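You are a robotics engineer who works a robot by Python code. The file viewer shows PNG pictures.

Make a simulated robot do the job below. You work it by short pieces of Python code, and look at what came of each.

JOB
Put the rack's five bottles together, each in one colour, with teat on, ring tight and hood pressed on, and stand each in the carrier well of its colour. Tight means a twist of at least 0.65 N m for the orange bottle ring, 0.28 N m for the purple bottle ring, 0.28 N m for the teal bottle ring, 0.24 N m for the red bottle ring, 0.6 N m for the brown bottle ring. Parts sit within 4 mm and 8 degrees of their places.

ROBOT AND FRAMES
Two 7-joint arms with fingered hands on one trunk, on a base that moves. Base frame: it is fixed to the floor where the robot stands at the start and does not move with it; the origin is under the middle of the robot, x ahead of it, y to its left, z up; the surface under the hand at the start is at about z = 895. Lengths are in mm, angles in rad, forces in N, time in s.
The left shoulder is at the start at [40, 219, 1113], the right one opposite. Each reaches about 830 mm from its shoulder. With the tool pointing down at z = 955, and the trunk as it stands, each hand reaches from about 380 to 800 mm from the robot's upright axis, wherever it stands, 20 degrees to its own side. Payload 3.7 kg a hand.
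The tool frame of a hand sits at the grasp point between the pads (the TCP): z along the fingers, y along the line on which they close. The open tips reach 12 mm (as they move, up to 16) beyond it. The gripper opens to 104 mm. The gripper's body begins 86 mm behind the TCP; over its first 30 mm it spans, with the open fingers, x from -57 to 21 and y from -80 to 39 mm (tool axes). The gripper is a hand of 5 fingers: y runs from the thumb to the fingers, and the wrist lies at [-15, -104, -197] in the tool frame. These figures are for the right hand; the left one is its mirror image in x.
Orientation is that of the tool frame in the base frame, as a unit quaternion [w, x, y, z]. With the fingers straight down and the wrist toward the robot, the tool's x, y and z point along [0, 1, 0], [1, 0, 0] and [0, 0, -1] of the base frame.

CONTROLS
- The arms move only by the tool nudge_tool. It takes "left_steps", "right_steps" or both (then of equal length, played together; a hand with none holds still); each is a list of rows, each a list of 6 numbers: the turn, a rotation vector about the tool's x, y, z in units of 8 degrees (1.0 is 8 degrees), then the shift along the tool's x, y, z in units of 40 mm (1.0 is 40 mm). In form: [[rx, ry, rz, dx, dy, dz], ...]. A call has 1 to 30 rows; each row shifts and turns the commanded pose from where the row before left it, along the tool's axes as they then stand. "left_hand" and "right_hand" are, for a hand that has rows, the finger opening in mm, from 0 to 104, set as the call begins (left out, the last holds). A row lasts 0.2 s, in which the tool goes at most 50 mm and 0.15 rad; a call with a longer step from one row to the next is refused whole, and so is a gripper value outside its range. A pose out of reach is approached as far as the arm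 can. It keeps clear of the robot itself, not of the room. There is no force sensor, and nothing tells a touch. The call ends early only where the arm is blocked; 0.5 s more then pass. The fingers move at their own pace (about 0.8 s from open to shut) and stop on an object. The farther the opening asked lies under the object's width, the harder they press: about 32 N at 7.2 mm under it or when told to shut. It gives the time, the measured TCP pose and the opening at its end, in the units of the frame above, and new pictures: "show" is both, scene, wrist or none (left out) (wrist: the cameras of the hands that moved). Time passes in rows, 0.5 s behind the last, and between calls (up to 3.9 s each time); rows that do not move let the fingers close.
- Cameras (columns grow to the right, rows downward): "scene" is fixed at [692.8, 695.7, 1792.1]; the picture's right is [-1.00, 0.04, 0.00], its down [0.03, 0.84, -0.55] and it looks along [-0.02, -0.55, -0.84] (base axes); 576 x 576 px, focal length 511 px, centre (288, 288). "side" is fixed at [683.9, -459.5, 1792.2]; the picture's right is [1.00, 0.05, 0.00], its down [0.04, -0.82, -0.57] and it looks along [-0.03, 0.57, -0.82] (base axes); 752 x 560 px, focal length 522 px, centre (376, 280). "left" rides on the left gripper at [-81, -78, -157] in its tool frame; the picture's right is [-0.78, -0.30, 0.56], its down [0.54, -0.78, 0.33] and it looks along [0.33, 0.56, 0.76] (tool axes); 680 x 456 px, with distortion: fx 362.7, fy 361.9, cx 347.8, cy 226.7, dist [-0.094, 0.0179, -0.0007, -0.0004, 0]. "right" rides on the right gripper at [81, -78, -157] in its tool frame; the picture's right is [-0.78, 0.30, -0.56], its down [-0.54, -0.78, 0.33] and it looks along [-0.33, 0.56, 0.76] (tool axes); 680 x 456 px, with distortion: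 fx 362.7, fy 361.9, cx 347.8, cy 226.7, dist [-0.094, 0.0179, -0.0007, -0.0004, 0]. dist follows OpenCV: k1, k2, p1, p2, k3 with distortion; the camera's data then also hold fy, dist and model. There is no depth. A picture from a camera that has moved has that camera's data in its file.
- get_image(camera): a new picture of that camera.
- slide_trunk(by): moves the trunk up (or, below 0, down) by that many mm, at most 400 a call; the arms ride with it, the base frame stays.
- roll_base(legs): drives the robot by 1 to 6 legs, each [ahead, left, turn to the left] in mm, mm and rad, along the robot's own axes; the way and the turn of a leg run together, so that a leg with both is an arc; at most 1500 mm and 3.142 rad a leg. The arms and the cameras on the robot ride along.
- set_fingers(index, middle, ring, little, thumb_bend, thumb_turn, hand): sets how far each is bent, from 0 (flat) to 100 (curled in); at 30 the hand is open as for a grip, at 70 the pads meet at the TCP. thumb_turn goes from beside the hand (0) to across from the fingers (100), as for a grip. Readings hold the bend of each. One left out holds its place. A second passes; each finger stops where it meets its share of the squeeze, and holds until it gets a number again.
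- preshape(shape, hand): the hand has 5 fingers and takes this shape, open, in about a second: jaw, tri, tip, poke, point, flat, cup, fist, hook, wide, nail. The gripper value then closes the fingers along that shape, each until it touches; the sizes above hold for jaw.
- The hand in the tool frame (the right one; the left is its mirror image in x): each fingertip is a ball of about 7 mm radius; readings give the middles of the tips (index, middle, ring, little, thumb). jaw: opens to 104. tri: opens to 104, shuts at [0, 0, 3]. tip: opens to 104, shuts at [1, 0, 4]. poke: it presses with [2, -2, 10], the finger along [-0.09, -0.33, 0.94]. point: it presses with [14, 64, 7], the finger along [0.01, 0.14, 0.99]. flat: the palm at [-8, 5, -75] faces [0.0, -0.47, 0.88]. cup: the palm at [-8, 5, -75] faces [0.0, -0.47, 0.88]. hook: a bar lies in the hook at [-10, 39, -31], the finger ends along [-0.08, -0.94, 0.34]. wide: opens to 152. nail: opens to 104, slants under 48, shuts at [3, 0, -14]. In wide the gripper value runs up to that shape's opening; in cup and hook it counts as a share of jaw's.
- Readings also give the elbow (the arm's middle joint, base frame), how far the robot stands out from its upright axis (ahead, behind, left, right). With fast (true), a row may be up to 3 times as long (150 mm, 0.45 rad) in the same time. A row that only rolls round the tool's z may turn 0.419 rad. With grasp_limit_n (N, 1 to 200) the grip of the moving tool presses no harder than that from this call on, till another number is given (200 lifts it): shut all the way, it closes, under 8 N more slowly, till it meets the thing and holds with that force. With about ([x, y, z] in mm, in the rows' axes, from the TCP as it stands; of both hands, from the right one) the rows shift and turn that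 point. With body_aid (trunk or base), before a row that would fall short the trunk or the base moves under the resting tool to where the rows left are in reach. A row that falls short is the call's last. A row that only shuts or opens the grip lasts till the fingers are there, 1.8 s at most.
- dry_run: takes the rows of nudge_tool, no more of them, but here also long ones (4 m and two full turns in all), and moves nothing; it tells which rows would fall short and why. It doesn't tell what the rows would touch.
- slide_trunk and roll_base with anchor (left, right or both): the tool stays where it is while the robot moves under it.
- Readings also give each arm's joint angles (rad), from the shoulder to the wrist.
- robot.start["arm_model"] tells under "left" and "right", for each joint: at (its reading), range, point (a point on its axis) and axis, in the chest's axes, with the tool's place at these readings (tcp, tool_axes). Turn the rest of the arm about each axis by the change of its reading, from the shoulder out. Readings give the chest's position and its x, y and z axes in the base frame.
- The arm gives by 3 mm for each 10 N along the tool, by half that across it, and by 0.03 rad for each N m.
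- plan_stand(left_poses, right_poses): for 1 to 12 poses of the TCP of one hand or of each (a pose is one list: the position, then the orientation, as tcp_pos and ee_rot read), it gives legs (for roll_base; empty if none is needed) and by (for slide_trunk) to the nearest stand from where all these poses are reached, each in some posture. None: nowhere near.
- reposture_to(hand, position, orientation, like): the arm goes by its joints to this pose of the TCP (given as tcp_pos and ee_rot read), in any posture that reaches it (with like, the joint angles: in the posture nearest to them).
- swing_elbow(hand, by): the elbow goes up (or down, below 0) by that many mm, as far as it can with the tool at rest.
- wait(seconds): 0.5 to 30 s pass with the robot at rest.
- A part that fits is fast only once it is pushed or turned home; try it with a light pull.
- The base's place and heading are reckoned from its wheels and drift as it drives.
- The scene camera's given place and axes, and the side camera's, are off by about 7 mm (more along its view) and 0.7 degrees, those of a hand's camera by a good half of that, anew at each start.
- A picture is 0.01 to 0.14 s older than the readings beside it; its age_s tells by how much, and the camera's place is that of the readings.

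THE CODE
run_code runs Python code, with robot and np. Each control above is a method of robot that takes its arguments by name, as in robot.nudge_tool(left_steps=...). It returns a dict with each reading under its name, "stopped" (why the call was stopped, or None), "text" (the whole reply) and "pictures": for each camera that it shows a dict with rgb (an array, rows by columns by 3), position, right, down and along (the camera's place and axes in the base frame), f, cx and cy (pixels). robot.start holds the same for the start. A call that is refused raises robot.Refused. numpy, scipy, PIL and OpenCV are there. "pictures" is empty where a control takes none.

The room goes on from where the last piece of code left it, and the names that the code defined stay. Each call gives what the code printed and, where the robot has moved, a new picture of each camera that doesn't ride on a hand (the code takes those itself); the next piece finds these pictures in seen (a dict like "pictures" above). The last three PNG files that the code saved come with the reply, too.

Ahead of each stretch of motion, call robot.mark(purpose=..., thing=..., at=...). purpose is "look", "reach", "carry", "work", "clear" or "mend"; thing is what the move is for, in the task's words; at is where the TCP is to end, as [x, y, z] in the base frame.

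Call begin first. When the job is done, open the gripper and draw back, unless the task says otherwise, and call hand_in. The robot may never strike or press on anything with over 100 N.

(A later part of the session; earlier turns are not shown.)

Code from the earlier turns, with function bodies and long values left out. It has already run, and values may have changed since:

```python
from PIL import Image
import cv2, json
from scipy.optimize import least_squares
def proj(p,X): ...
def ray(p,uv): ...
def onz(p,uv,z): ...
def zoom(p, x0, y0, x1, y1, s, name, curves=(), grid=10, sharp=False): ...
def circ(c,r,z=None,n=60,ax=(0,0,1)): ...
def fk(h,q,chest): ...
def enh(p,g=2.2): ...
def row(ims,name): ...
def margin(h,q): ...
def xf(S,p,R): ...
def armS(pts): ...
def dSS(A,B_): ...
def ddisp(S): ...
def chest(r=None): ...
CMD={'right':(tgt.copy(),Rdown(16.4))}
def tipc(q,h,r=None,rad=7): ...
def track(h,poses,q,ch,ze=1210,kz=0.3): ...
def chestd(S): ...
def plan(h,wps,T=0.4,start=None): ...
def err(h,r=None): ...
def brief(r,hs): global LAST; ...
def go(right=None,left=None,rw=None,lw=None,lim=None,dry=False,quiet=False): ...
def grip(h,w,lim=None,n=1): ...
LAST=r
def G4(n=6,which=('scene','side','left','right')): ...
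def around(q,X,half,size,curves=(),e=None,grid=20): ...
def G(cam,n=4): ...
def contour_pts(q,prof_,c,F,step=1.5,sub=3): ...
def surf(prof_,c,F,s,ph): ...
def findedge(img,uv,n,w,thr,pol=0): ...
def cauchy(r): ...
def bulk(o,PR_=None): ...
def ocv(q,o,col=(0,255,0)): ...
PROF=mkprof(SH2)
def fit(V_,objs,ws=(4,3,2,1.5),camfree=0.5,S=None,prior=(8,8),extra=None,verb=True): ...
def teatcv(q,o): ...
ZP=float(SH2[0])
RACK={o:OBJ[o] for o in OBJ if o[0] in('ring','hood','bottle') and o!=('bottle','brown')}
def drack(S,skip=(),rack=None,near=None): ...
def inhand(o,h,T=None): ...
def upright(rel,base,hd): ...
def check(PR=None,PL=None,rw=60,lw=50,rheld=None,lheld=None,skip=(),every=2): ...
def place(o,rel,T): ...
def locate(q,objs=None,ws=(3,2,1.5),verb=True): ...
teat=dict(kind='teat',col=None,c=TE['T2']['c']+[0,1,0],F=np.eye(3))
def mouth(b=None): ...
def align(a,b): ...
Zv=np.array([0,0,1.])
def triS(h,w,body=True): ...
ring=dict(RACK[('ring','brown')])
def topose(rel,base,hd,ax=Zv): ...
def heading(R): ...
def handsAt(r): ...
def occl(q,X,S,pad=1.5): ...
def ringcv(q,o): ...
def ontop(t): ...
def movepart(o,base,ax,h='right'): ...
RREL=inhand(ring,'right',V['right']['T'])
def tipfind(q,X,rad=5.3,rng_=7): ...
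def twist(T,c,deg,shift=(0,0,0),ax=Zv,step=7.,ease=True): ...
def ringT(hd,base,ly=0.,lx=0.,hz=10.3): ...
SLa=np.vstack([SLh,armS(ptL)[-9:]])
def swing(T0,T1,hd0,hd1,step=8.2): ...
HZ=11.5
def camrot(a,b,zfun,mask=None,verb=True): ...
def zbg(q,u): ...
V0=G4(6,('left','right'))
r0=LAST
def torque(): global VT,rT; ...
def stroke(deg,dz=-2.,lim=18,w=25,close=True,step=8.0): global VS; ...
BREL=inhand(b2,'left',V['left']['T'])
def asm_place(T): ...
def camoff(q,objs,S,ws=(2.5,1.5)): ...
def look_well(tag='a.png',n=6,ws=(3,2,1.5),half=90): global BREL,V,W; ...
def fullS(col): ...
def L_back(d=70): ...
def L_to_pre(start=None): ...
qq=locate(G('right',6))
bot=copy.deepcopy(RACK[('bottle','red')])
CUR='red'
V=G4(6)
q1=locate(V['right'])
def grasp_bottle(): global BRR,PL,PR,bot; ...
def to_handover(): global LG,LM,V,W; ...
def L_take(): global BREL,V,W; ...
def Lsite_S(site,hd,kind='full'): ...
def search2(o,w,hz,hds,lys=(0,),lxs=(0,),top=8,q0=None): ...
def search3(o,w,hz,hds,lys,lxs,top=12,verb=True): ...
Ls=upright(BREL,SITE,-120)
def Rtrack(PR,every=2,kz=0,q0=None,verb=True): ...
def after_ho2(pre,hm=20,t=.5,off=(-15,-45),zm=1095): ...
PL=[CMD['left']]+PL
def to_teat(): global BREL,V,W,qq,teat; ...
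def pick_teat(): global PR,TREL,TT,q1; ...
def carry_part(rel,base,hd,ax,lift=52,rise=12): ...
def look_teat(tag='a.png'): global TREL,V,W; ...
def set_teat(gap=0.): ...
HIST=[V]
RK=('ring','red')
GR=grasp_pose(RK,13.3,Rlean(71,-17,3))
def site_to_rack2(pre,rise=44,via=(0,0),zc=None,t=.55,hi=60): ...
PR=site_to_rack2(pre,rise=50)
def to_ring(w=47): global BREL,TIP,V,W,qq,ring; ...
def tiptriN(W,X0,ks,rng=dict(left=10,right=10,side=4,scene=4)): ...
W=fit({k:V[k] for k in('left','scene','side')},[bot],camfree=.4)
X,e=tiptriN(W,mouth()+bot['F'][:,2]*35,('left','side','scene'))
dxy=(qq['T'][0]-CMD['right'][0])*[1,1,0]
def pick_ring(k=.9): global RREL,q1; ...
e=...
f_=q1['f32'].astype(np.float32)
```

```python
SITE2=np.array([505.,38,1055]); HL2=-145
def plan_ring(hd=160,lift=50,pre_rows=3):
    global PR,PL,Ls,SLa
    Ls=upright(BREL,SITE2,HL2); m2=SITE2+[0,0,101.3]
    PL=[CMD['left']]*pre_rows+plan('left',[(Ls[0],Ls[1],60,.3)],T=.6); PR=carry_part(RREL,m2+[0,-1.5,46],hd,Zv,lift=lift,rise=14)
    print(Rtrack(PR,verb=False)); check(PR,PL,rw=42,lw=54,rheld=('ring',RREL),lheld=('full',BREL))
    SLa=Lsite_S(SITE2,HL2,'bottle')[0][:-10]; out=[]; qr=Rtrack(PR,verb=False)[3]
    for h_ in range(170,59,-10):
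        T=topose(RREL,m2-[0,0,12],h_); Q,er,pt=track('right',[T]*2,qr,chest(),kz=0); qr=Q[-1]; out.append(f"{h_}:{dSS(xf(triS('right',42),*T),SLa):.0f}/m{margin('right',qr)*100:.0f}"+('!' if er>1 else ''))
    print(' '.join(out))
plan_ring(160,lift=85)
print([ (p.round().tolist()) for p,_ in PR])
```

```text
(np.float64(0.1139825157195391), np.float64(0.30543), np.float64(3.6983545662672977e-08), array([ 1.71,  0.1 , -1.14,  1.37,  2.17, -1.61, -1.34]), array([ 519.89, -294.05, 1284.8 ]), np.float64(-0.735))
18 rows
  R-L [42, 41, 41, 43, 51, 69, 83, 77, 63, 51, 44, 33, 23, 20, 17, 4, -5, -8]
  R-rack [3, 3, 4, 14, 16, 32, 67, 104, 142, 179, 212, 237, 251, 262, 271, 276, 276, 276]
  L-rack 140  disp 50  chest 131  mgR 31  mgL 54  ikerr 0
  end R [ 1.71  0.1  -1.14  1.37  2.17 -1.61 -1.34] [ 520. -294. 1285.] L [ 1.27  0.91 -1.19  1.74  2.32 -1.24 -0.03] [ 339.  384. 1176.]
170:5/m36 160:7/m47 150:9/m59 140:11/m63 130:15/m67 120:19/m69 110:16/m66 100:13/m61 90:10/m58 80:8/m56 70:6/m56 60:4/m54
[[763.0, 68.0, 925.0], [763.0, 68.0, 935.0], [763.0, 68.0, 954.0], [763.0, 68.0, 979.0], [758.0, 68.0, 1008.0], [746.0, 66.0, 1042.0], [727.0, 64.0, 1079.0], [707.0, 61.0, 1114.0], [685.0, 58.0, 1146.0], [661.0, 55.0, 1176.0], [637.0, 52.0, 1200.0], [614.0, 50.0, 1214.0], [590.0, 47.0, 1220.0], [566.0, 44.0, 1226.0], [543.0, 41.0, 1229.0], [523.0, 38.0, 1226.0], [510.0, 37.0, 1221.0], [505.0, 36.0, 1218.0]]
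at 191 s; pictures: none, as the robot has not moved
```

```python
def look_r(tag='a.png',n=8,tip=True):
    global V,W,RREL,BREL,X,MO
    V=G4(n); place(ring,RREL,V['right']['T']); ring['prior']=(1.5,2); ring['teat']=teat; ring.pop('nohole',None); ring.pop('hr',None); place(bot,BREL,V['left']['T']); bot['prior']=(2,2); bot['hr']=(0,92); ontop(teat)
    W=fit(V,[ring,bot],ws=(3,2,1.5),camfree=.4,verb=False); ontop(teat); a=bot['F'][:,2]; rel=inhand(ring,'right',V['right']['T'])
    print('mouth',mouth().round(1),'ax',a.round(3),'| ring',ring['c'].round(1),'ax',ring['F'][:,2].round(3),'| ring-mouth',(align(Zv,a).T@(ring['c']-mouth())).round(1),'in hand',rel[0].round(1))
    for k in('right','left'):
        uv=tipfind(W[k],mouth()+a*33.5,rad=5.6,rng_=7); print('  tip',k,uv.round(1),(onz(W[k],uv,mouth()[2]+33.5)-mouth()-a*33.5).round(1),end='')
    print(); HIST.append(V)
    if tag: row([around(W[k],mouth()+[0,0,12],48,600,ocv(W[k],bot)+ringcv(W[k],ring)+teatcv(W[k],teat)[-1:],e=e_) for k,e_ in(('left',1.5),('right',1.),('scene',1.))],tag)
def ring_to_site():
    robot.mark(purpose='carry',thing=CUR+' bottle ring',at=PR[-1][0].tolist())
    go(right=PR,left=PL); look_r()
PR=carry_part(RREL,SITE2+[0,-1.5,101.3+47],166,Zv,lift=85,rise=14); print(Rtrack(PR,verb=False)[:3])
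ring_to_site()
```

```text
(np.float64(0.11498523227135926), np.float64(0.30543), np.float64(3.58112720571179e-08))
t195.4 R tcp [505.0, 36.3, 1220.1] err [0.2 0.4 0.6] mrad [ 2.  5. -4.] w 33.8 q [ 1.71  0.06 -1.13  1.32  2.19 -1.68 -1.43] el [ 520. -285. 1284.] z1231.3 
t195.4 L tcp [505.2, 39.0, 1103.8] err [-0.1 -0.4 -0.4] mrad [ 0. -2. -2.] w 41.9 q [ 1.26  0.92 -1.19  1.75  2.33 -1.25 -0.03] el [ 335.  383. 1176.] z1231.3 
mouth [ 505.5   37.8 1156.8] ax [ 0.02 -0.01  1.  ] | ring [ 503.7   37.7 1202.9] ax [-0.   -0.01  1.  ] | ring-mouth [-2.5  0.4 46.1] in hand [ 4.3  1.  16.9]
  tip right [310.2 295.8] [0.3 2.  0. ]  tip left [388.7 190. ] [1.5 4.9 0. ]
at 195 s; pictures: scene, side, a.png
```

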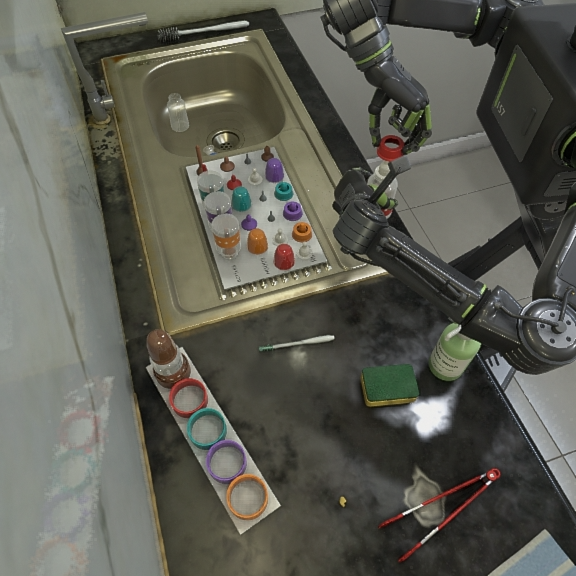

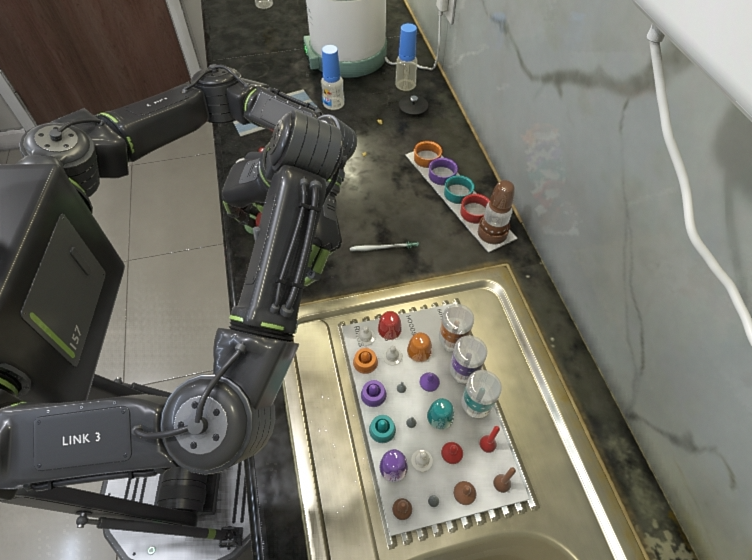

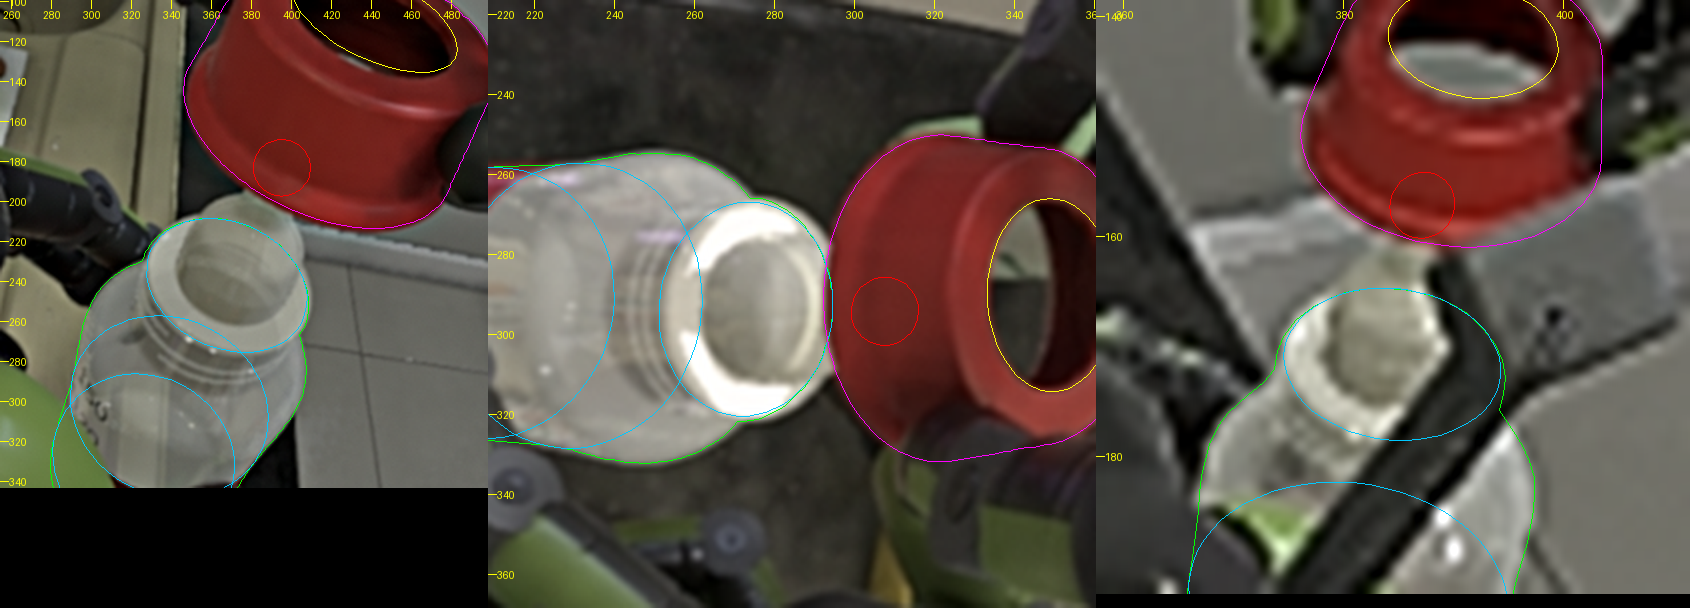

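```python
def fit_flange(W,c0,a,ks=('left','right'),rr=18.,hz=(0,2.3),verb=True,tag=None):
    """flange silhouette (top edge on the far side, bottom edge on the near side), white against anything"""
    t=dict(kind='flange',c=np.array(c0,float),F=align(Zv,a),prior=(2,.3)); PROF['flange']=np.array([[rr,hz[0]],[rr,hz[1]]])
    S=np.vstack([handsAt(LAST),bulk(ring),[[*(ring['c']+ring['F'][:,2]*3),22]],[[*(c0+a*10),12.5]],[[*(c0+a*20),9]],[[*(c0+a*33),6]]])
    for w in (3,2,1.2):
        Ms=[]
        for k in ks:
            q=W[k]; s,ph,n=contour_pts(q,PROF['flange'],t['c'],t['F']); X=surf(PROF['flange'],t['c'],t['F'],s,ph); e,ok=findedge(q['f32'].astype(np.float32).mean(2),proj(q,X),n,w,2.,pol=1); ok&=~occl(q,X,S); Ms.append((q,X[ok]-t['c'],e[ok],n[ok]))
        f=lambda c:np.concatenate([.4*cauchy(np.sum((proj(q,c+X)-e)*n,1)/(.2+.1*w)) for q,X,e,n in Ms]+[(c-c0)/2.])
        s_=least_squares(f,t['c']); t['c']=s_.x
    if verb: print('flange',t['c'].round(1),'n',[len(m_[1]) for m_ in Ms],'cost/n',round(s_.cost/len(s_.fun),3),'sd',np.sqrt(np.diag(np.linalg.inv(s_.jac.T@s_.jac))).round(2))
    if tag:
        row([around(W[k],t['c']+a*3,28,700,[(circ(t['c']+a*h_,rr,ax=a),(0,255,0)) for h_ in hz],e=1.2) for k in ks],tag)
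    return t['c']
a=bot['F'][:,2]; fc=fit_flange(W,mouth()+a*1.,a,tag='a.png'); print('flange-mouth',(fc-mouth()).round(1))
```

```text
flange [ 505.5   38.6 1158.2] n [57, 59] cost/n 0.124 sd [0.09 0.08 0.12]
flange-mouth [-0.   0.8  1.5]
at 195 s; pictures: a.png
```

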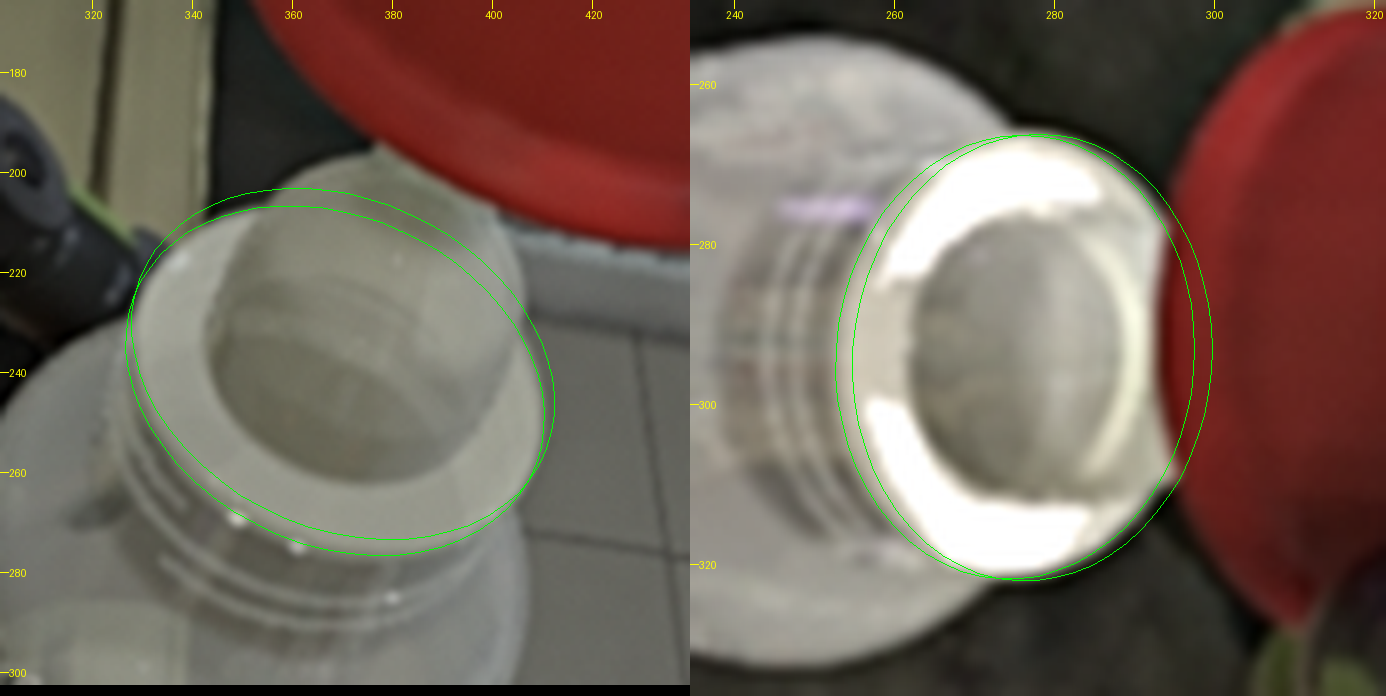

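```python
fc=fit_flange(W,mouth()+a*1.,a,hz=(0,.8),rr=17.9); print('flange-mouth',(fc-mouth()).round(1))
FL=fc-mouth()
RREL=inhand(ring,'right',V['right']['T'])
aim=mouth()+FL*[.7,.7,0]
T=movepart(ring,aim+a*7.5,a); print(T[0]-CMD['right'][0])
robot.mark(purpose='carry',thing=CUR+' bottle ring',at=T[0].tolist())
go(right=plan('right',[(T[0]+a*26,T[1],40),(T[0],T[1],40)])); brief(LAST,['left']); look_r()
```

```text
flange [ 505.5   38.6 1157.8] n [78, 62] cost/n 0.117 sd [0.07 0.08 0.12]
flange-mouth [-0.   0.8  1.1]
[  2.16   0.58 -38.62]
t197.3 R tcp [507.7, 37.5, 1179.8] err [ 0.7  1.  -1.1] mrad [ 0. -4. -7.] w 33.8 q [ 1.63  0.09 -1.17  1.37  2.15 -1.63 -1.46] el [ 522. -292. 1260.] z1232.3 
t197.3 L tcp [504.4, 39.9, 1104.4] err [-0.9  0.5  0.2] mrad [ 0. -2. -2.] w 41.9 q [ 1.26  0.92 -1.19  1.75  2.33 -1.24 -0.04] el [ 338.  382. 1176.] z1232.3 
mouth [ 505.    38.7 1157.4] ax [ 0.01 -0.    1.  ] | ring [ 505.6   38.8 1161.8] ax [0.02 0.03 1.  ] | ring-mouth [0.5 0.1 4.5] in hand [ 5.4  1.8 17.1]
  tip right [361.6 287.8] [ 0.1 -0.4  0. ]  tip left [395.5 187.6] [-0.2  1.9  0. ]
at 197 s; pictures: scene, side, a.png
```

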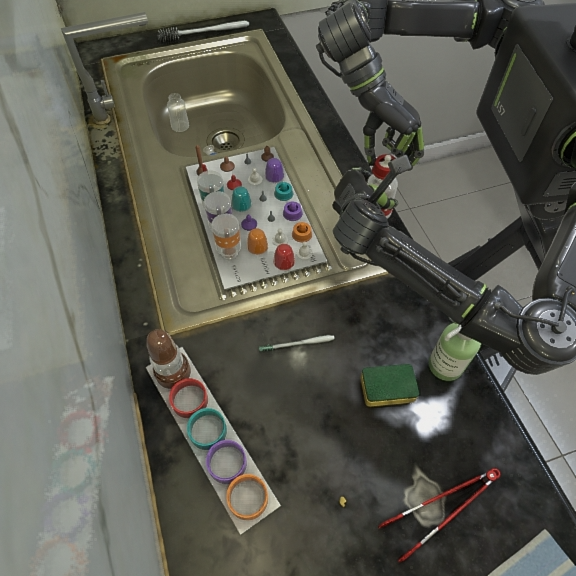

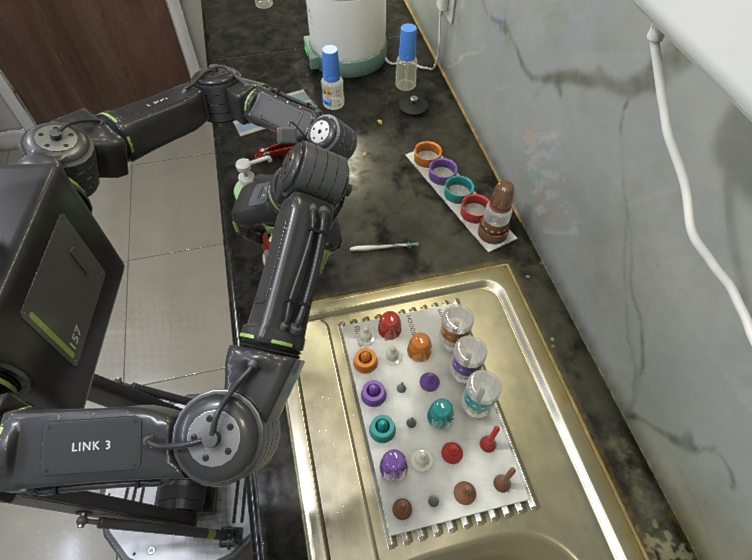

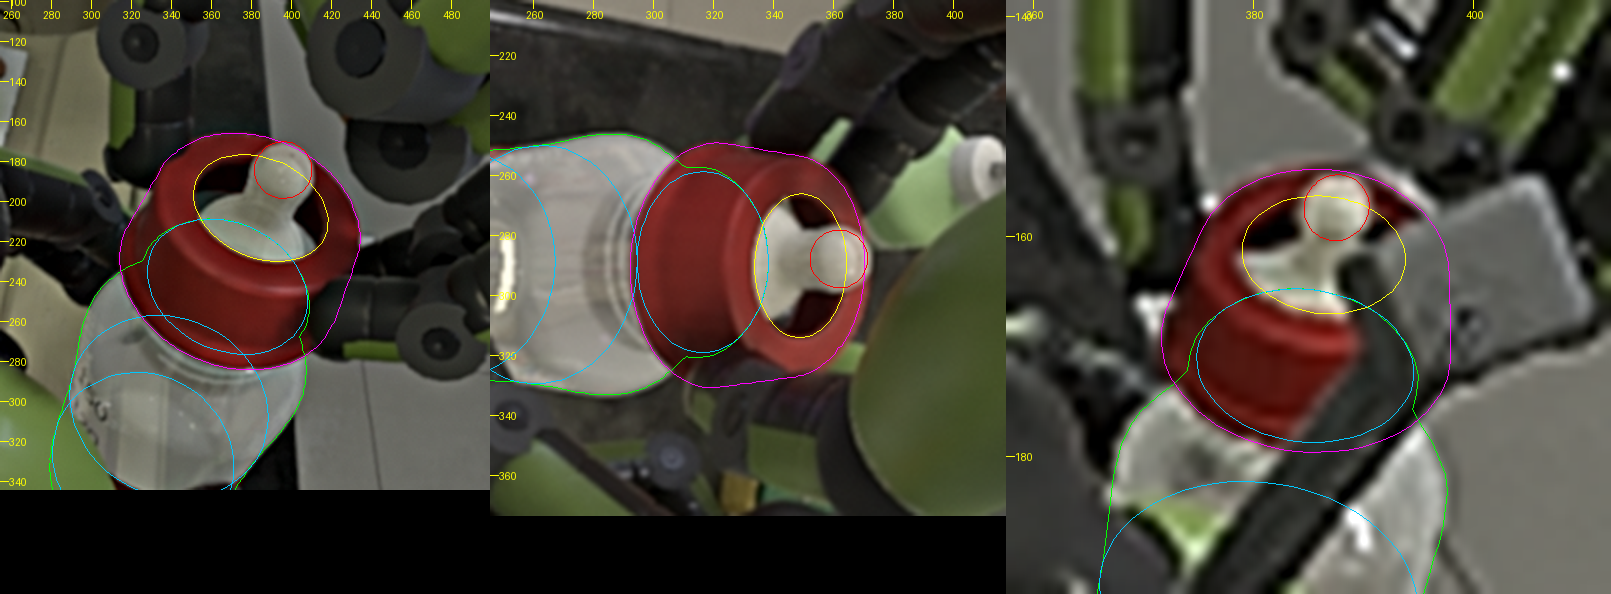

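```python
def lower_ring(dz,deg,off=None,kt=.8):
    a=bot['F'][:,2]; ar=ring['F'][:,2]; h=(ring['c']-mouth())@a; off=FL*[.7,.7,0] if off is None else np.array(off)
    T0=CMD['right']; T1=movepart(ring,mouth()+off+a*(h-1),ar+(a-ar)*kt); c=T1[0]+T1[1]@inhand(ring,'right',V['right']['T'])[0]
    PR=[T1]+twist(T1,c,-deg,-a*(dz-1),ax=a,step=deg/3.)
    robot.mark(purpose='work',thing=CUR+' bottle ring',at=PR[-1][0].tolist())
    go(right=PR); brief(LAST,['left']); look_r()
lower_ring(8,8)
```

```text
t198.5 R tcp [505.4, 37.9, 1171.6] err [-0.7  1.6 -1.2] mrad [-3.  0.  2.] w 33.8 q [ 1.61  0.14 -1.18  1.48  2.09 -1.52 -1.33] el [ 522. -308. 1253.] z1232.3 
t198.5 L tcp [503.1, 38.7, 1104.3] err [-2.2 -0.7  0.1] mrad [ 0. -2. -2.] w 41.9 q [ 1.26  0.92 -1.19  1.75  2.33 -1.24 -0.04] el [ 336.  382. 1178.] z1232.3 
mouth [ 504.4   38.2 1157. ] ax [ 0.01 -0.    1.  ] | ring [ 504.1   38.8 1155.1] ax [0.02 0.02 1.  ] | ring-mouth [-0.3  0.6 -1.9] in hand [ 5.5  1.4 16.3]
  tip right [371.7 290.2] [ 0.1 -0.4  0. ]  tip left [395.  187.7] [-0.2  2.   0. ]
at 199 s; pictures: scene, side, a.png
```

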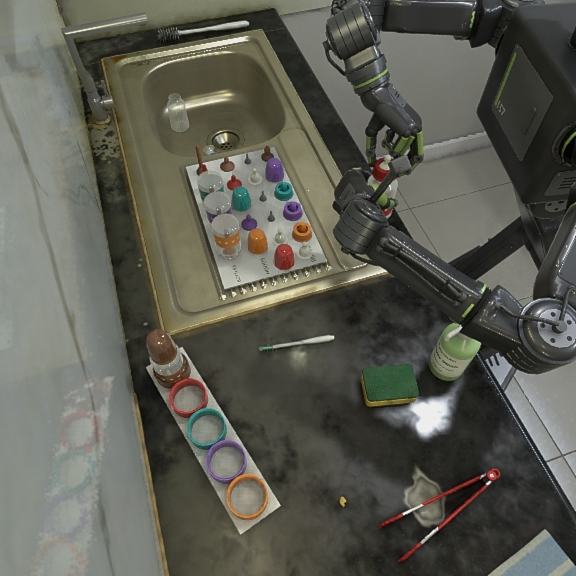

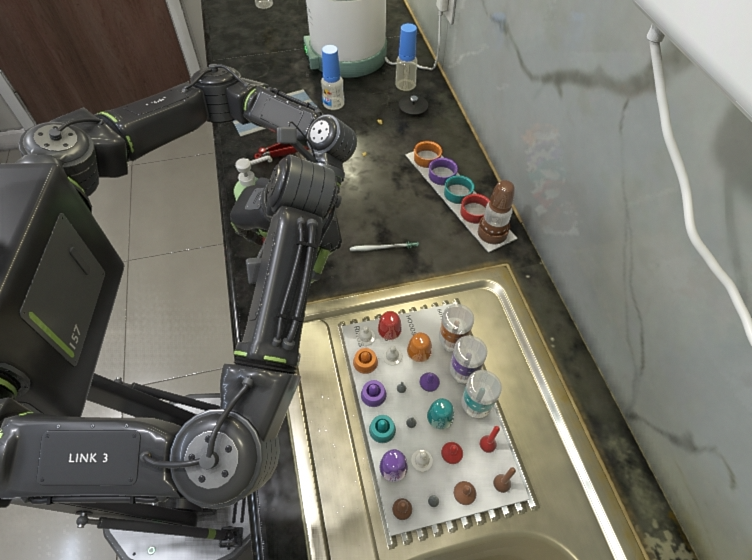

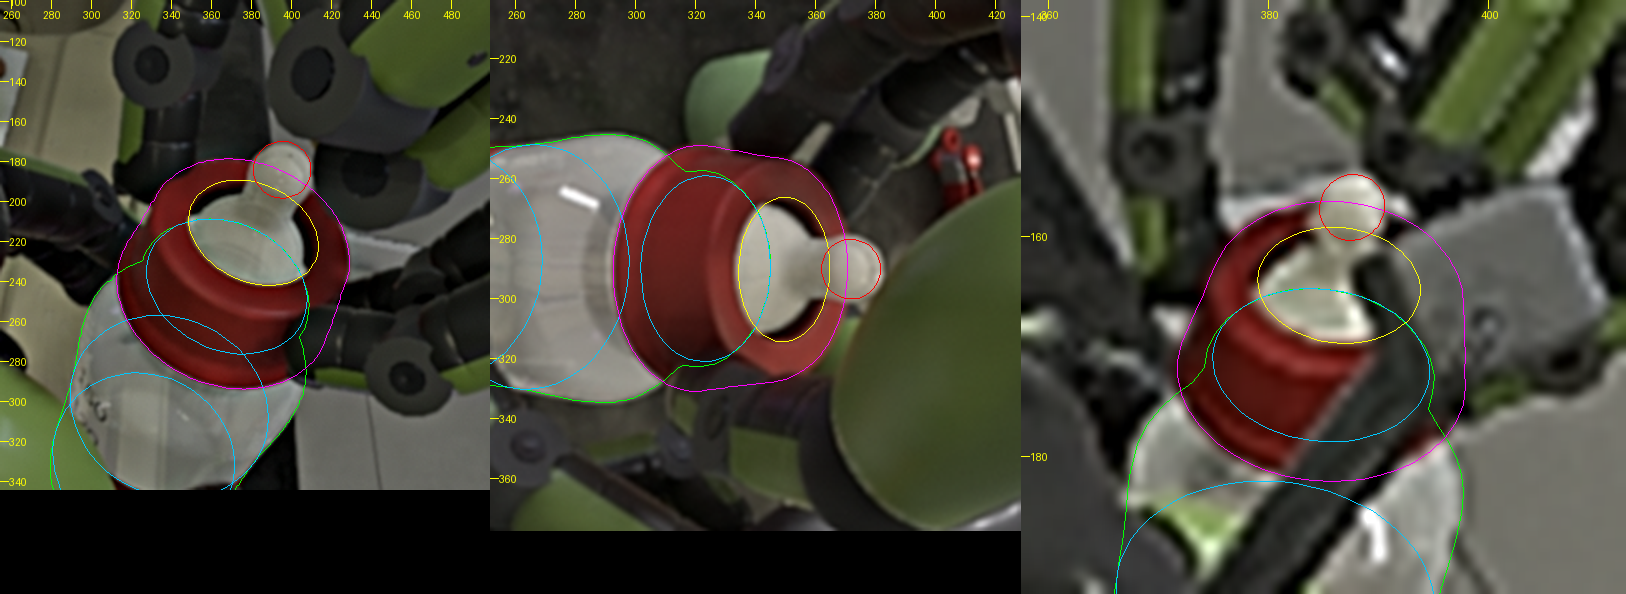

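```python
def first_stroke(hd_end=64,press=3.):
    global VS
    a=bot['F'][:,2]; h=(ring['c']-mouth())@a; d=h+10.3; p,R=CMD['right']; rel=inhand(ring,'right',V['right']['T']); T1=(p-a*(d+press*.6),R); c=T1[0]+R@rel[0]
    deg=heading(R)-hd_end; PR=plan('right',[(T1[0],R,22)],T=.2); TW=twist(T1,c,-deg,(0,0,0),step=8.); n=len(TW)
    PR+=[(p_-a*(press*.4*min(1,(i+1)/3)+deg/360*3.5*(i+1)/n),R_) for i,(p_,R_) in enumerate(TW)]
    print('turn',round(deg),'clear',[round(dSS(xf(triS('right',42),*T),SLa)) for T in PR])
    robot.mark(purpose='work',thing=CUR+' bottle ring',at=PR[-1][0].tolist()); VS=V
    go(right=PR); brief(LAST,['left']); look_r(); return deg
SLa=np.vstack([xf(triS('left',54),*CMD['left']),armS(fk('left',np.array(LAST['left_joint angles']),chest())[2])[-9:]])
TURN=first_stroke(66)
```

```text
turn 92 clear [11, 9, 8, 7, 8, 9, 11, 14, 17, 19, 17, 15, 13, 11, 9, 9, 8]
t202.2 R tcp [503.7, 38.8, 1162.3] err [-1.   3.   1.8] mrad [-1. -1.  4.] w 33.1 q [ 1.96  0.16 -1.48  1.97  1.33 -1.32  0.74] el [ 501. -317. 1354.] z1231.7 
t202.2 L tcp [504.1, 39.7, 1103.8] err [-1.2  0.3 -0.4] mrad [-0. -2. -3.] w 41.9 q [ 1.26  0.92 -1.19  1.75  2.33 -1.25 -0.04] el [ 335.  384. 1176.] z1231.7 
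mouth [ 504.1   38.8 1156. ] ax [-0.01 -0.02  1.  ] | ring [ 505.1   39.  1144.6] ax [-0.04 -0.01  1.  ] | ring-mouth [  0.8   0.  -11.4] in hand [ 4.   0.4 16.7]
  tip right [380.7 284.3] [-6.2  2.6  0. ]  tip left [405.7 190.5] [-3.1  2.   0. ]
at 202 s; pictures: scene, side, a.png
```

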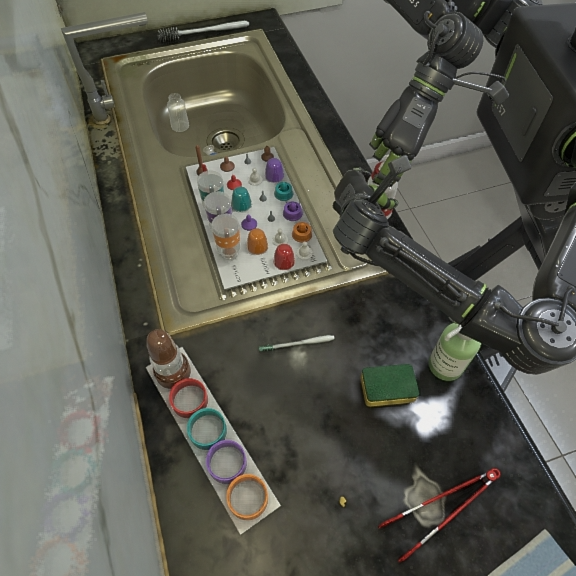

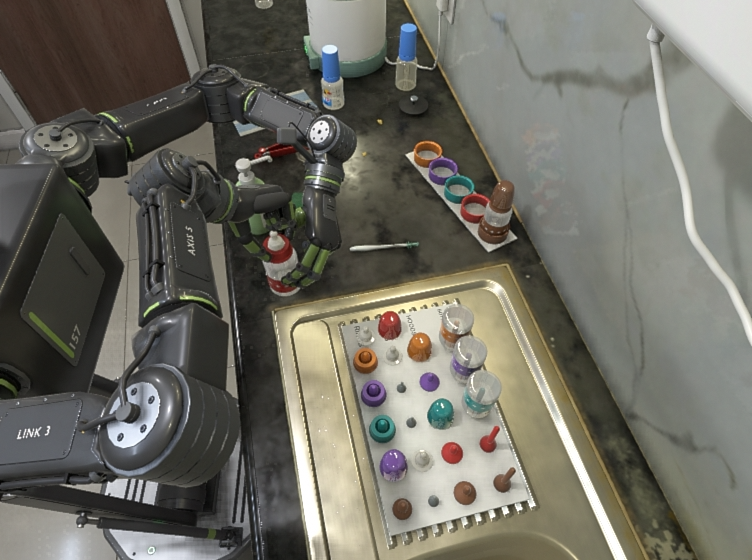

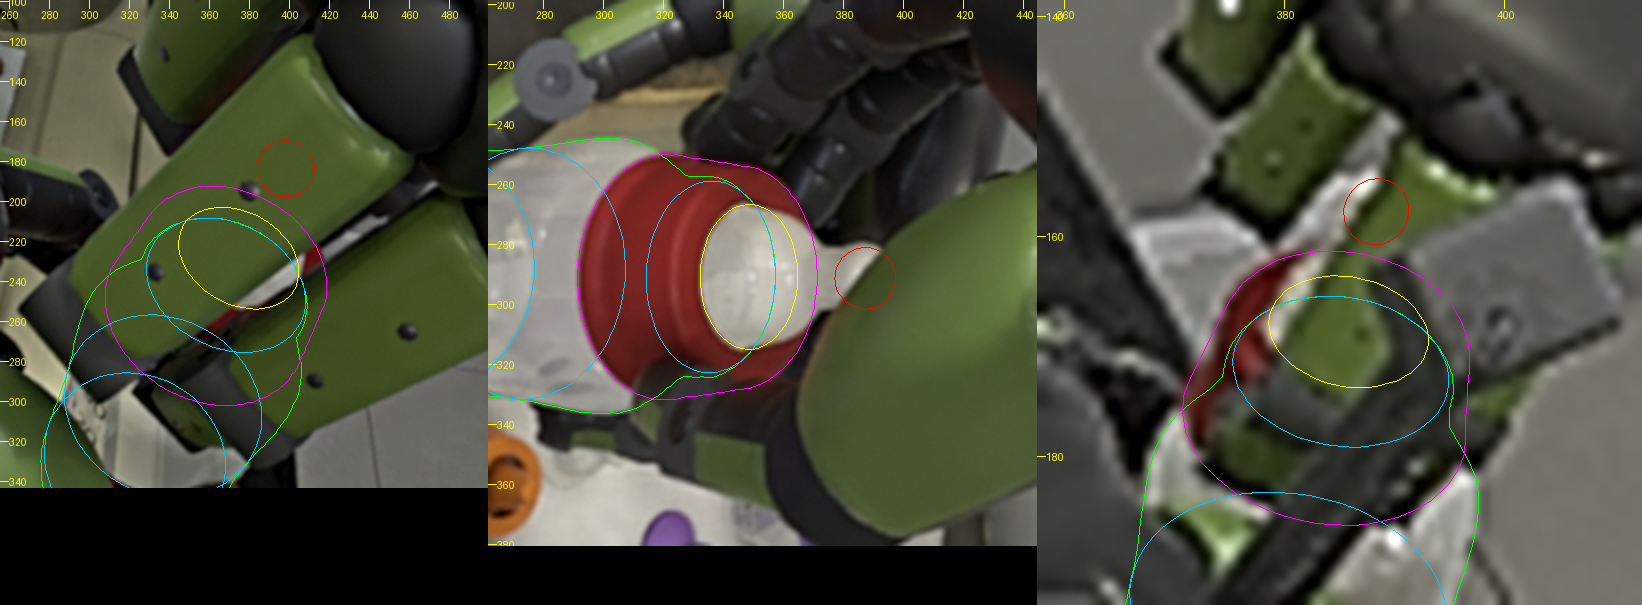

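```python
AX=np.array([504.8,38.0,1145.3])
for ly in (-10,-14):
    out=[];q_=np.array(LAST['right_joint angles'])
    for h_ in (55,60,65,70,80,100,140,150,160,165,170,175):
        T=ringT(h_,AX-[0,0,3],ly,0,HZ); Q,e,pt=track('right',[T]*3,q_,chest(),kz=0); q_=Q[-1]
        out.append(f"{h_}:{dSS(xf(triS('right',42),*T),SLa):.0f}/{dSS(xf(triS('right',49),*T),SLa):.0f}/m{margin('right',q_)*100:.0f}"+('!' if e>1 else ''))
    print(ly,' '.join(out))
```

```text
-10 55:1/-1/m55 60:3/2/m55 65:6/4/m55 70:6/4/m56 80:6/4/m58 100:11/9/m67 140:9/8/m59 150:7/4/m53 160:5/2/m41 165:4/1/m35 170:3/0/m29 175:3/0/m23
-14 55:2/-0/m55 60:4/3/m54 65:7/5/m54 70:6/4/m54 80:7/5/m55 100:12/10/m62 140:9/8/m63 150:7/4/m58 160:5/2/m49 165:4/1/m42 170:3/0/m36 175:3/0/m30
at 202 s; pictures: none, as the robot has not moved
```

```python
LEAN=-13.
def regrip(hd=164,ly=None,up=1.,w=48.5):
    global V0,r0
    ly=LEAN if ly is None else ly; p,R=CMD['right']; T0=(p+[0,0,up],R); T1=ringT(hd,AX,ly,0,HZ)
    robot.mark(purpose='reach',thing=CUR+' bottle ring',at=T1[0].tolist())
    go(right=[T0]*2+swing(T0,T1,heading(R),hd,step=8.2),rw=w)
    V0=G4(5,('left','right','scene')); r0=LAST; ring['prior']=(3,3); ring.pop('teat',None); ring['nohole']=True; bot['hr']=(0,84); bot['prior']=(2,2)
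    fit(V0,[ring,bot],ws=(3,2,1.5),camfree=.4,verb=False); a=bot['F'][:,2]; d=align(Zv,a).T@(ring['c']-mouth())
    print('   free: ring',ring['c'].round(1),'ax',a.round(3),'ring-mouth',d.round(1),'in hand',(V0['right']['T'][1].T@(ring['c']+a*HZ-V0['right']['T'][0])).round(1))
    return d
def handmask(qs,rs):
    M=np.full(qs[0]['rgb'].shape[:2],255,np.uint8)
    for q,r in zip(qs,rs):
        S=np.vstack([handsAt(r),np.array([[*(bot['c']+[0,0,h_]),32] for h_ in range(0,141,20)])]); dd=(S[:,:3]-q['position'])@q['along']; S=S[dd>15]; dd=dd[dd>15]
        for uv,r_ in zip(proj(q,S[:,:3]),(S[:,3]+4)*q['f']/dd):
            if np.abs(uv).max()<3000: cv2.circle(M,tuple(int(t) for t in uv),int(r_*1.1+6),0,-1)
    return M
def torque(tag='b.png'):
    global VT,rT
    VT=G4(5,('left','right')); rT=LAST
    M=handmask([V0['left'],VT['left']],[r0,rT]); x,_,_=camrot(V0['left'],VT['left'],zbg,M); tq=-x[2]/30; print('   TWIST ~',round(tq,2),'N m; R wrist',round(err('right')[1][2]*1e3),'L wrist',round(err('left')[1][2]*1e3),'thumb x',LAST['right_fingertips'][4][0])
    if tag: row([zoom(enh(V0['left'],1.3),250,180,450,400,2,None,[],grid=20),zoom(enh(VT['left'],1.3),250,180,450,400,2,None,[],grid=20),zoom(V0['right'],220,190,440,410,2,None,[],grid=20),zoom(VT['right'],220,190,440,410,2,None,[],grid=20)],tag)
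    return tq
def cycle(deg=101,hd=164,ly=None,lim=18,w=25,dz=-1.5,tag='b.png'):
    global TURN
    regrip(hd,ly); stroke(deg,dz=dz,lim=lim,w=w); TURN+=deg; AX[2]-=deg/360*3.5; print('   turned',round(TURN)); return torque(tag)
tq=cycle(tag='a.png')
if tq<.15: tq=cycle()
```

```text
t206.2 R tcp [504.1, 39.3, 1160.2] err [-0.7  1.8 -0.2] mrad [ 3.  6. -1.] w 48.8 q [ 1.6   0.06 -1.18  1.35  2.14 -1.65 -1.41] el [ 522. -289. 1246.] z1231.0 
   free: ring [ 505.6   39.2 1145.6] ax [ 0.03 -0.    1.  ] ring-mouth [  0.1   0.3 -11.9] in hand [ 0.5 -2.3  3.2]
t207.3 R tcp [503.9, 39.3, 1159.5] err [-0.9  1.8 -0.9] mrad [ 1.  5. -4.] w 35.0 q [ 1.6   0.06 -1.18  1.35  2.14 -1.65 -1.41] el [ 521. -281. 1247.] z1231.0 
   tips [8.8, 24.5, 4.0] [-8.7, 24.7, 4.0] [0.1, -26.2, 3.3] [57.0, 57.0, 98.0, 99.0, 56.0, 100.0]
t210.6 R tcp [504.7, 40.1, 1159.8] err [0.4 2.  0.9] mrad [ 2. -5. -4.] w 34.4 q [ 1.95  0.19 -1.5   1.97  1.34 -1.26  0.83] el [ 500. -325. 1352.] z1231.5 
t210.6 L tcp [504.4, 39.3, 1103.6] err [-0.9 -0.1 -0.6] mrad [-1.  1. -4.] w 41.6 q [ 1.26  0.92 -1.19  1.75  2.33 -1.24 -0.04] el [ 337.  380. 1177.] z1231.5 
   turned 193
left n 271 inl 194 rot mrad [ 0.5 -1.4 -1.1] shift [-0.8 -0.7 -1. ]
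   TWIST ~ 0.04 N m; R wrist -4 L wrist -4 thumb x -0.9
t214.5 R tcp [505.5, 38.5, 1157.3] err [ 0.7  1.  -2.1] mrad [-4. -1. -4.] w 48.9 q [ 1.61  0.07 -1.22  1.36  2.14 -1.62 -1.42] el [ 521. -287. 1256.] z1236.4 
   free: ring [ 507.3   39.9 1143.3] ax [0.05 0.02 1.  ] ring-mouth [  0.1   0.3 -13.1] in hand [-1.5 -2.6  3. ]
t215.6 R tcp [503.8, 39.8, 1161.1] err [-1.   2.3  1.7] mrad [-5. -3. -4.] w 36.0 q [ 1.61  0.07 -1.21  1.35  2.15 -1.62 -1.42] el [ 521. -287. 1254.] z1236.4 
   tips [9.3, 24.9, 3.8] [-8.9, 25.6, 3.2] [-0.1, -24.8, 2.5] [57.0, 57.0, 99.0, 100.0, 56.0, 100.0]
t218.9 R tcp [503.5, 40.9, 1159.9] err [-0.8  2.8  2. ] mrad [  4.  -1. -10.] w 35.3 q [ 1.97  0.19 -1.52  1.97  1.35 -1.24  0.84] el [ 501. -323. 1360.] z1235.3 
t218.9 L tcp [505.0, 40.2, 1106.5] err [-0.3  0.8  2.3] mrad [-0. -2. -3.] w 41.8 q [ 1.26  0.92 -1.19  1.75  2.33 -1.25 -0.04] el [ 336.  382. 1178.] z1235.3 
   turned 294
left n 259 inl 176 rot mrad [-0.2 -1.  -1.5] shift [0.1 0.6 2.5]
   TWIST ~ 0.05 N m; R wrist -10 L wrist -3 thumb x -0.1
at 219 s; pictures: scene, side, a.png, b.png
```

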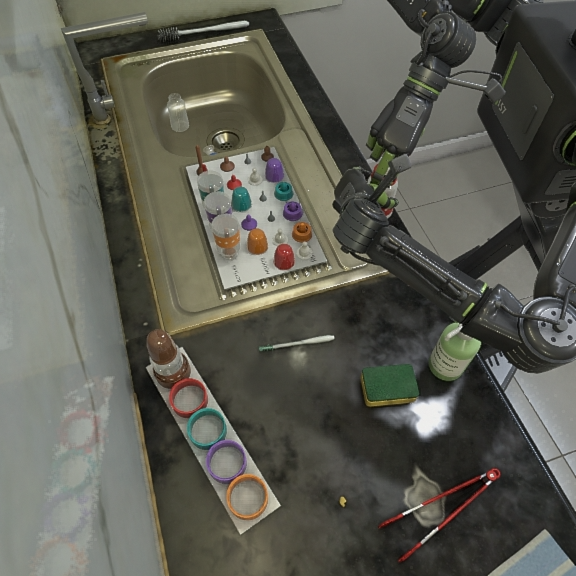

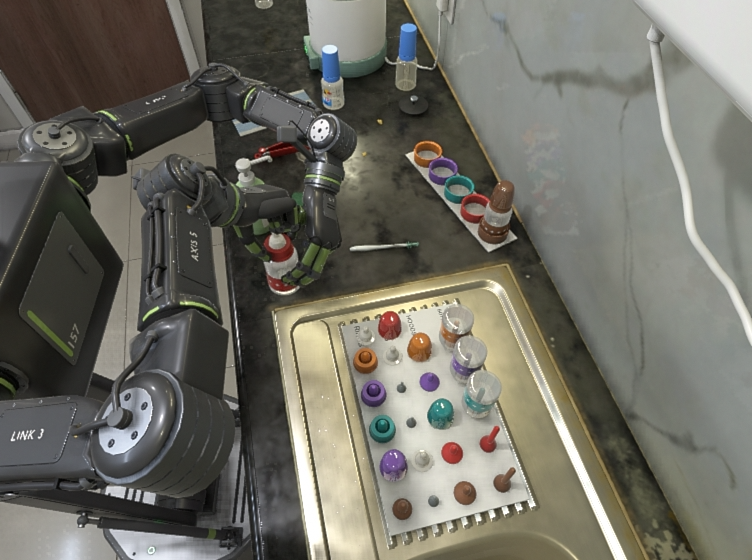

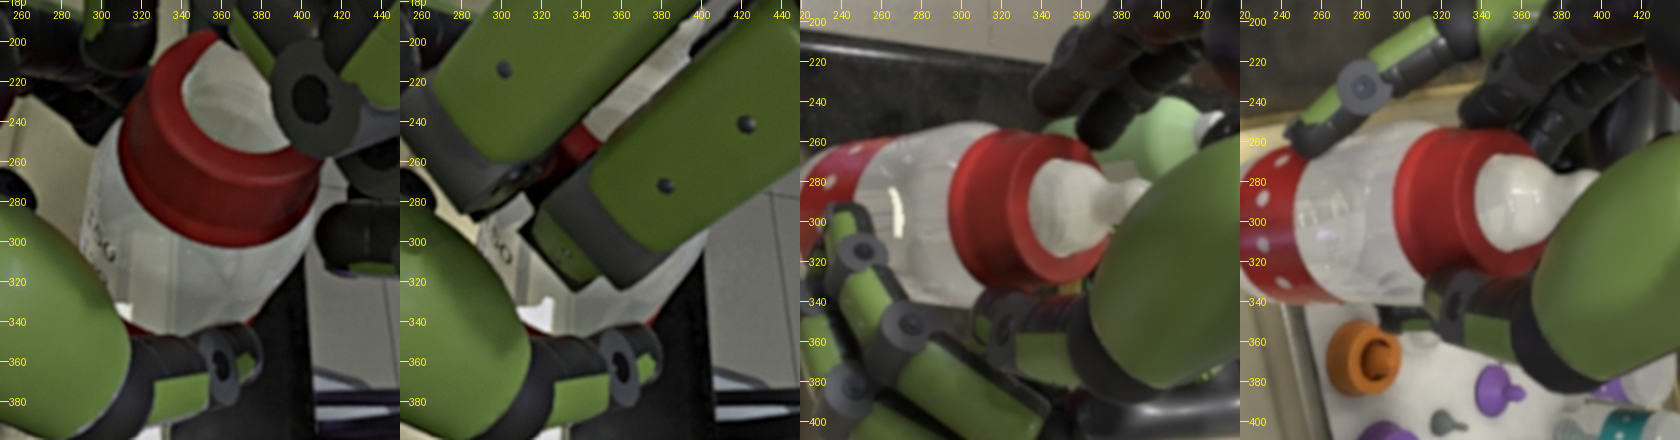

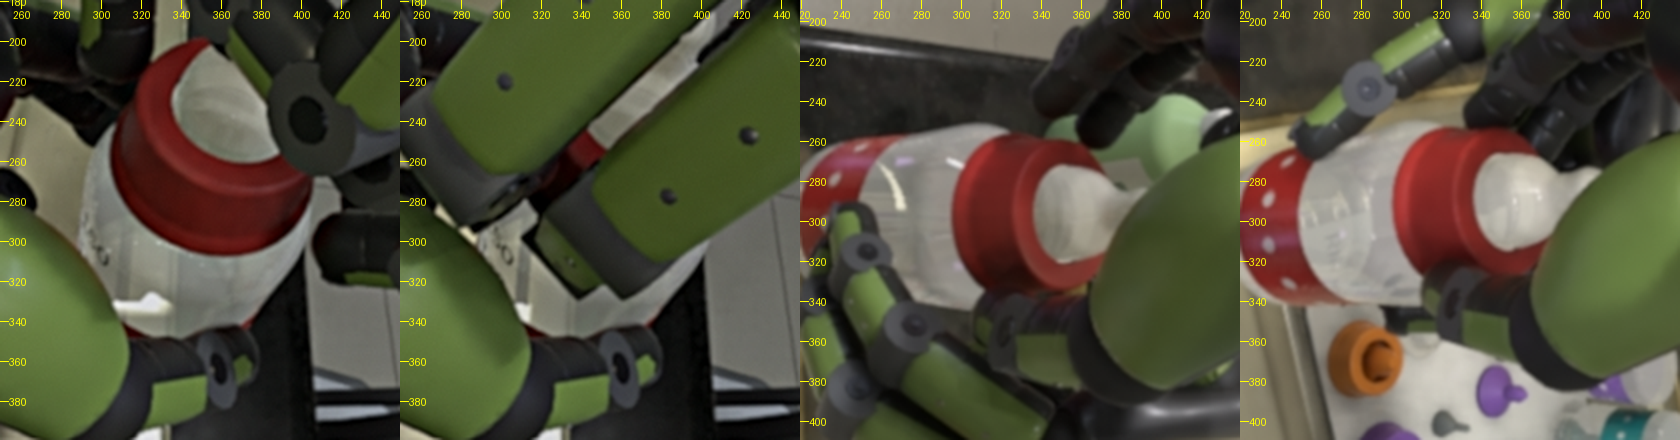

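```python
AX[:2]=[506.3,37.8]
tq=cycle()
```

```text
t223.1 R tcp [506.5, 38.5, 1156.1] err [ 0.2  1.2 -2.3] mrad [ 1.  3. -7.] w 49.3 q [ 1.61  0.08 -1.23  1.36  2.15 -1.61 -1.43] el [ 520. -288. 1253.] z1235.7 
   free: ring [ 506.5   40.3 1144.8] ax [0.03 0.02 1.  ] ring-mouth [ -0.1   0.3 -14.1] in hand [-1.7 -0.6  0.2]
t224.2 R tcp [506.9, 38.1, 1156.1] err [ 0.6  0.8 -2.3] mrad [ 2.  1. -9.] w 36.8 q [ 1.61  0.08 -1.23  1.36  2.15 -1.61 -1.43] el [ 520. -288. 1253.] z1235.7 
   tips [9.4, 25.0, 4.9] [-8.0, 24.9, 3.6] [0.1, -25.8, 2.9] [56.0, 56.0, 98.0, 99.0, 55.0, 100.0]
t227.5 R tcp [506.0, 41.0, 1154.8] err [ 0.2  3.1 -2.1] mrad [-3.  3.  1.] w 35.1 q [ 1.99  0.19 -1.56  1.97  1.36 -1.2   0.83] el [ 498. -327. 1366.] z1235.7 
t227.5 L tcp [505.1, 39.5, 1107.1] err [-0.2  0.1  2.9] mrad [-1.  1. -4.] w 41.8 q [ 1.26  0.92 -1.19  1.75  2.33 -1.25 -0.04] el [ 335.  380. 1179.] z1235.7 
   turned 395
left n 302 inl 248 rot mrad [ 1.1  0.2 -0.4] shift [-0.4 -0.1 -0.5]
   TWIST ~ 0.01 N m; R wrist 1 L wrist -4 thumb x 0.1
at 227 s; pictures: scene, side, b.png
```

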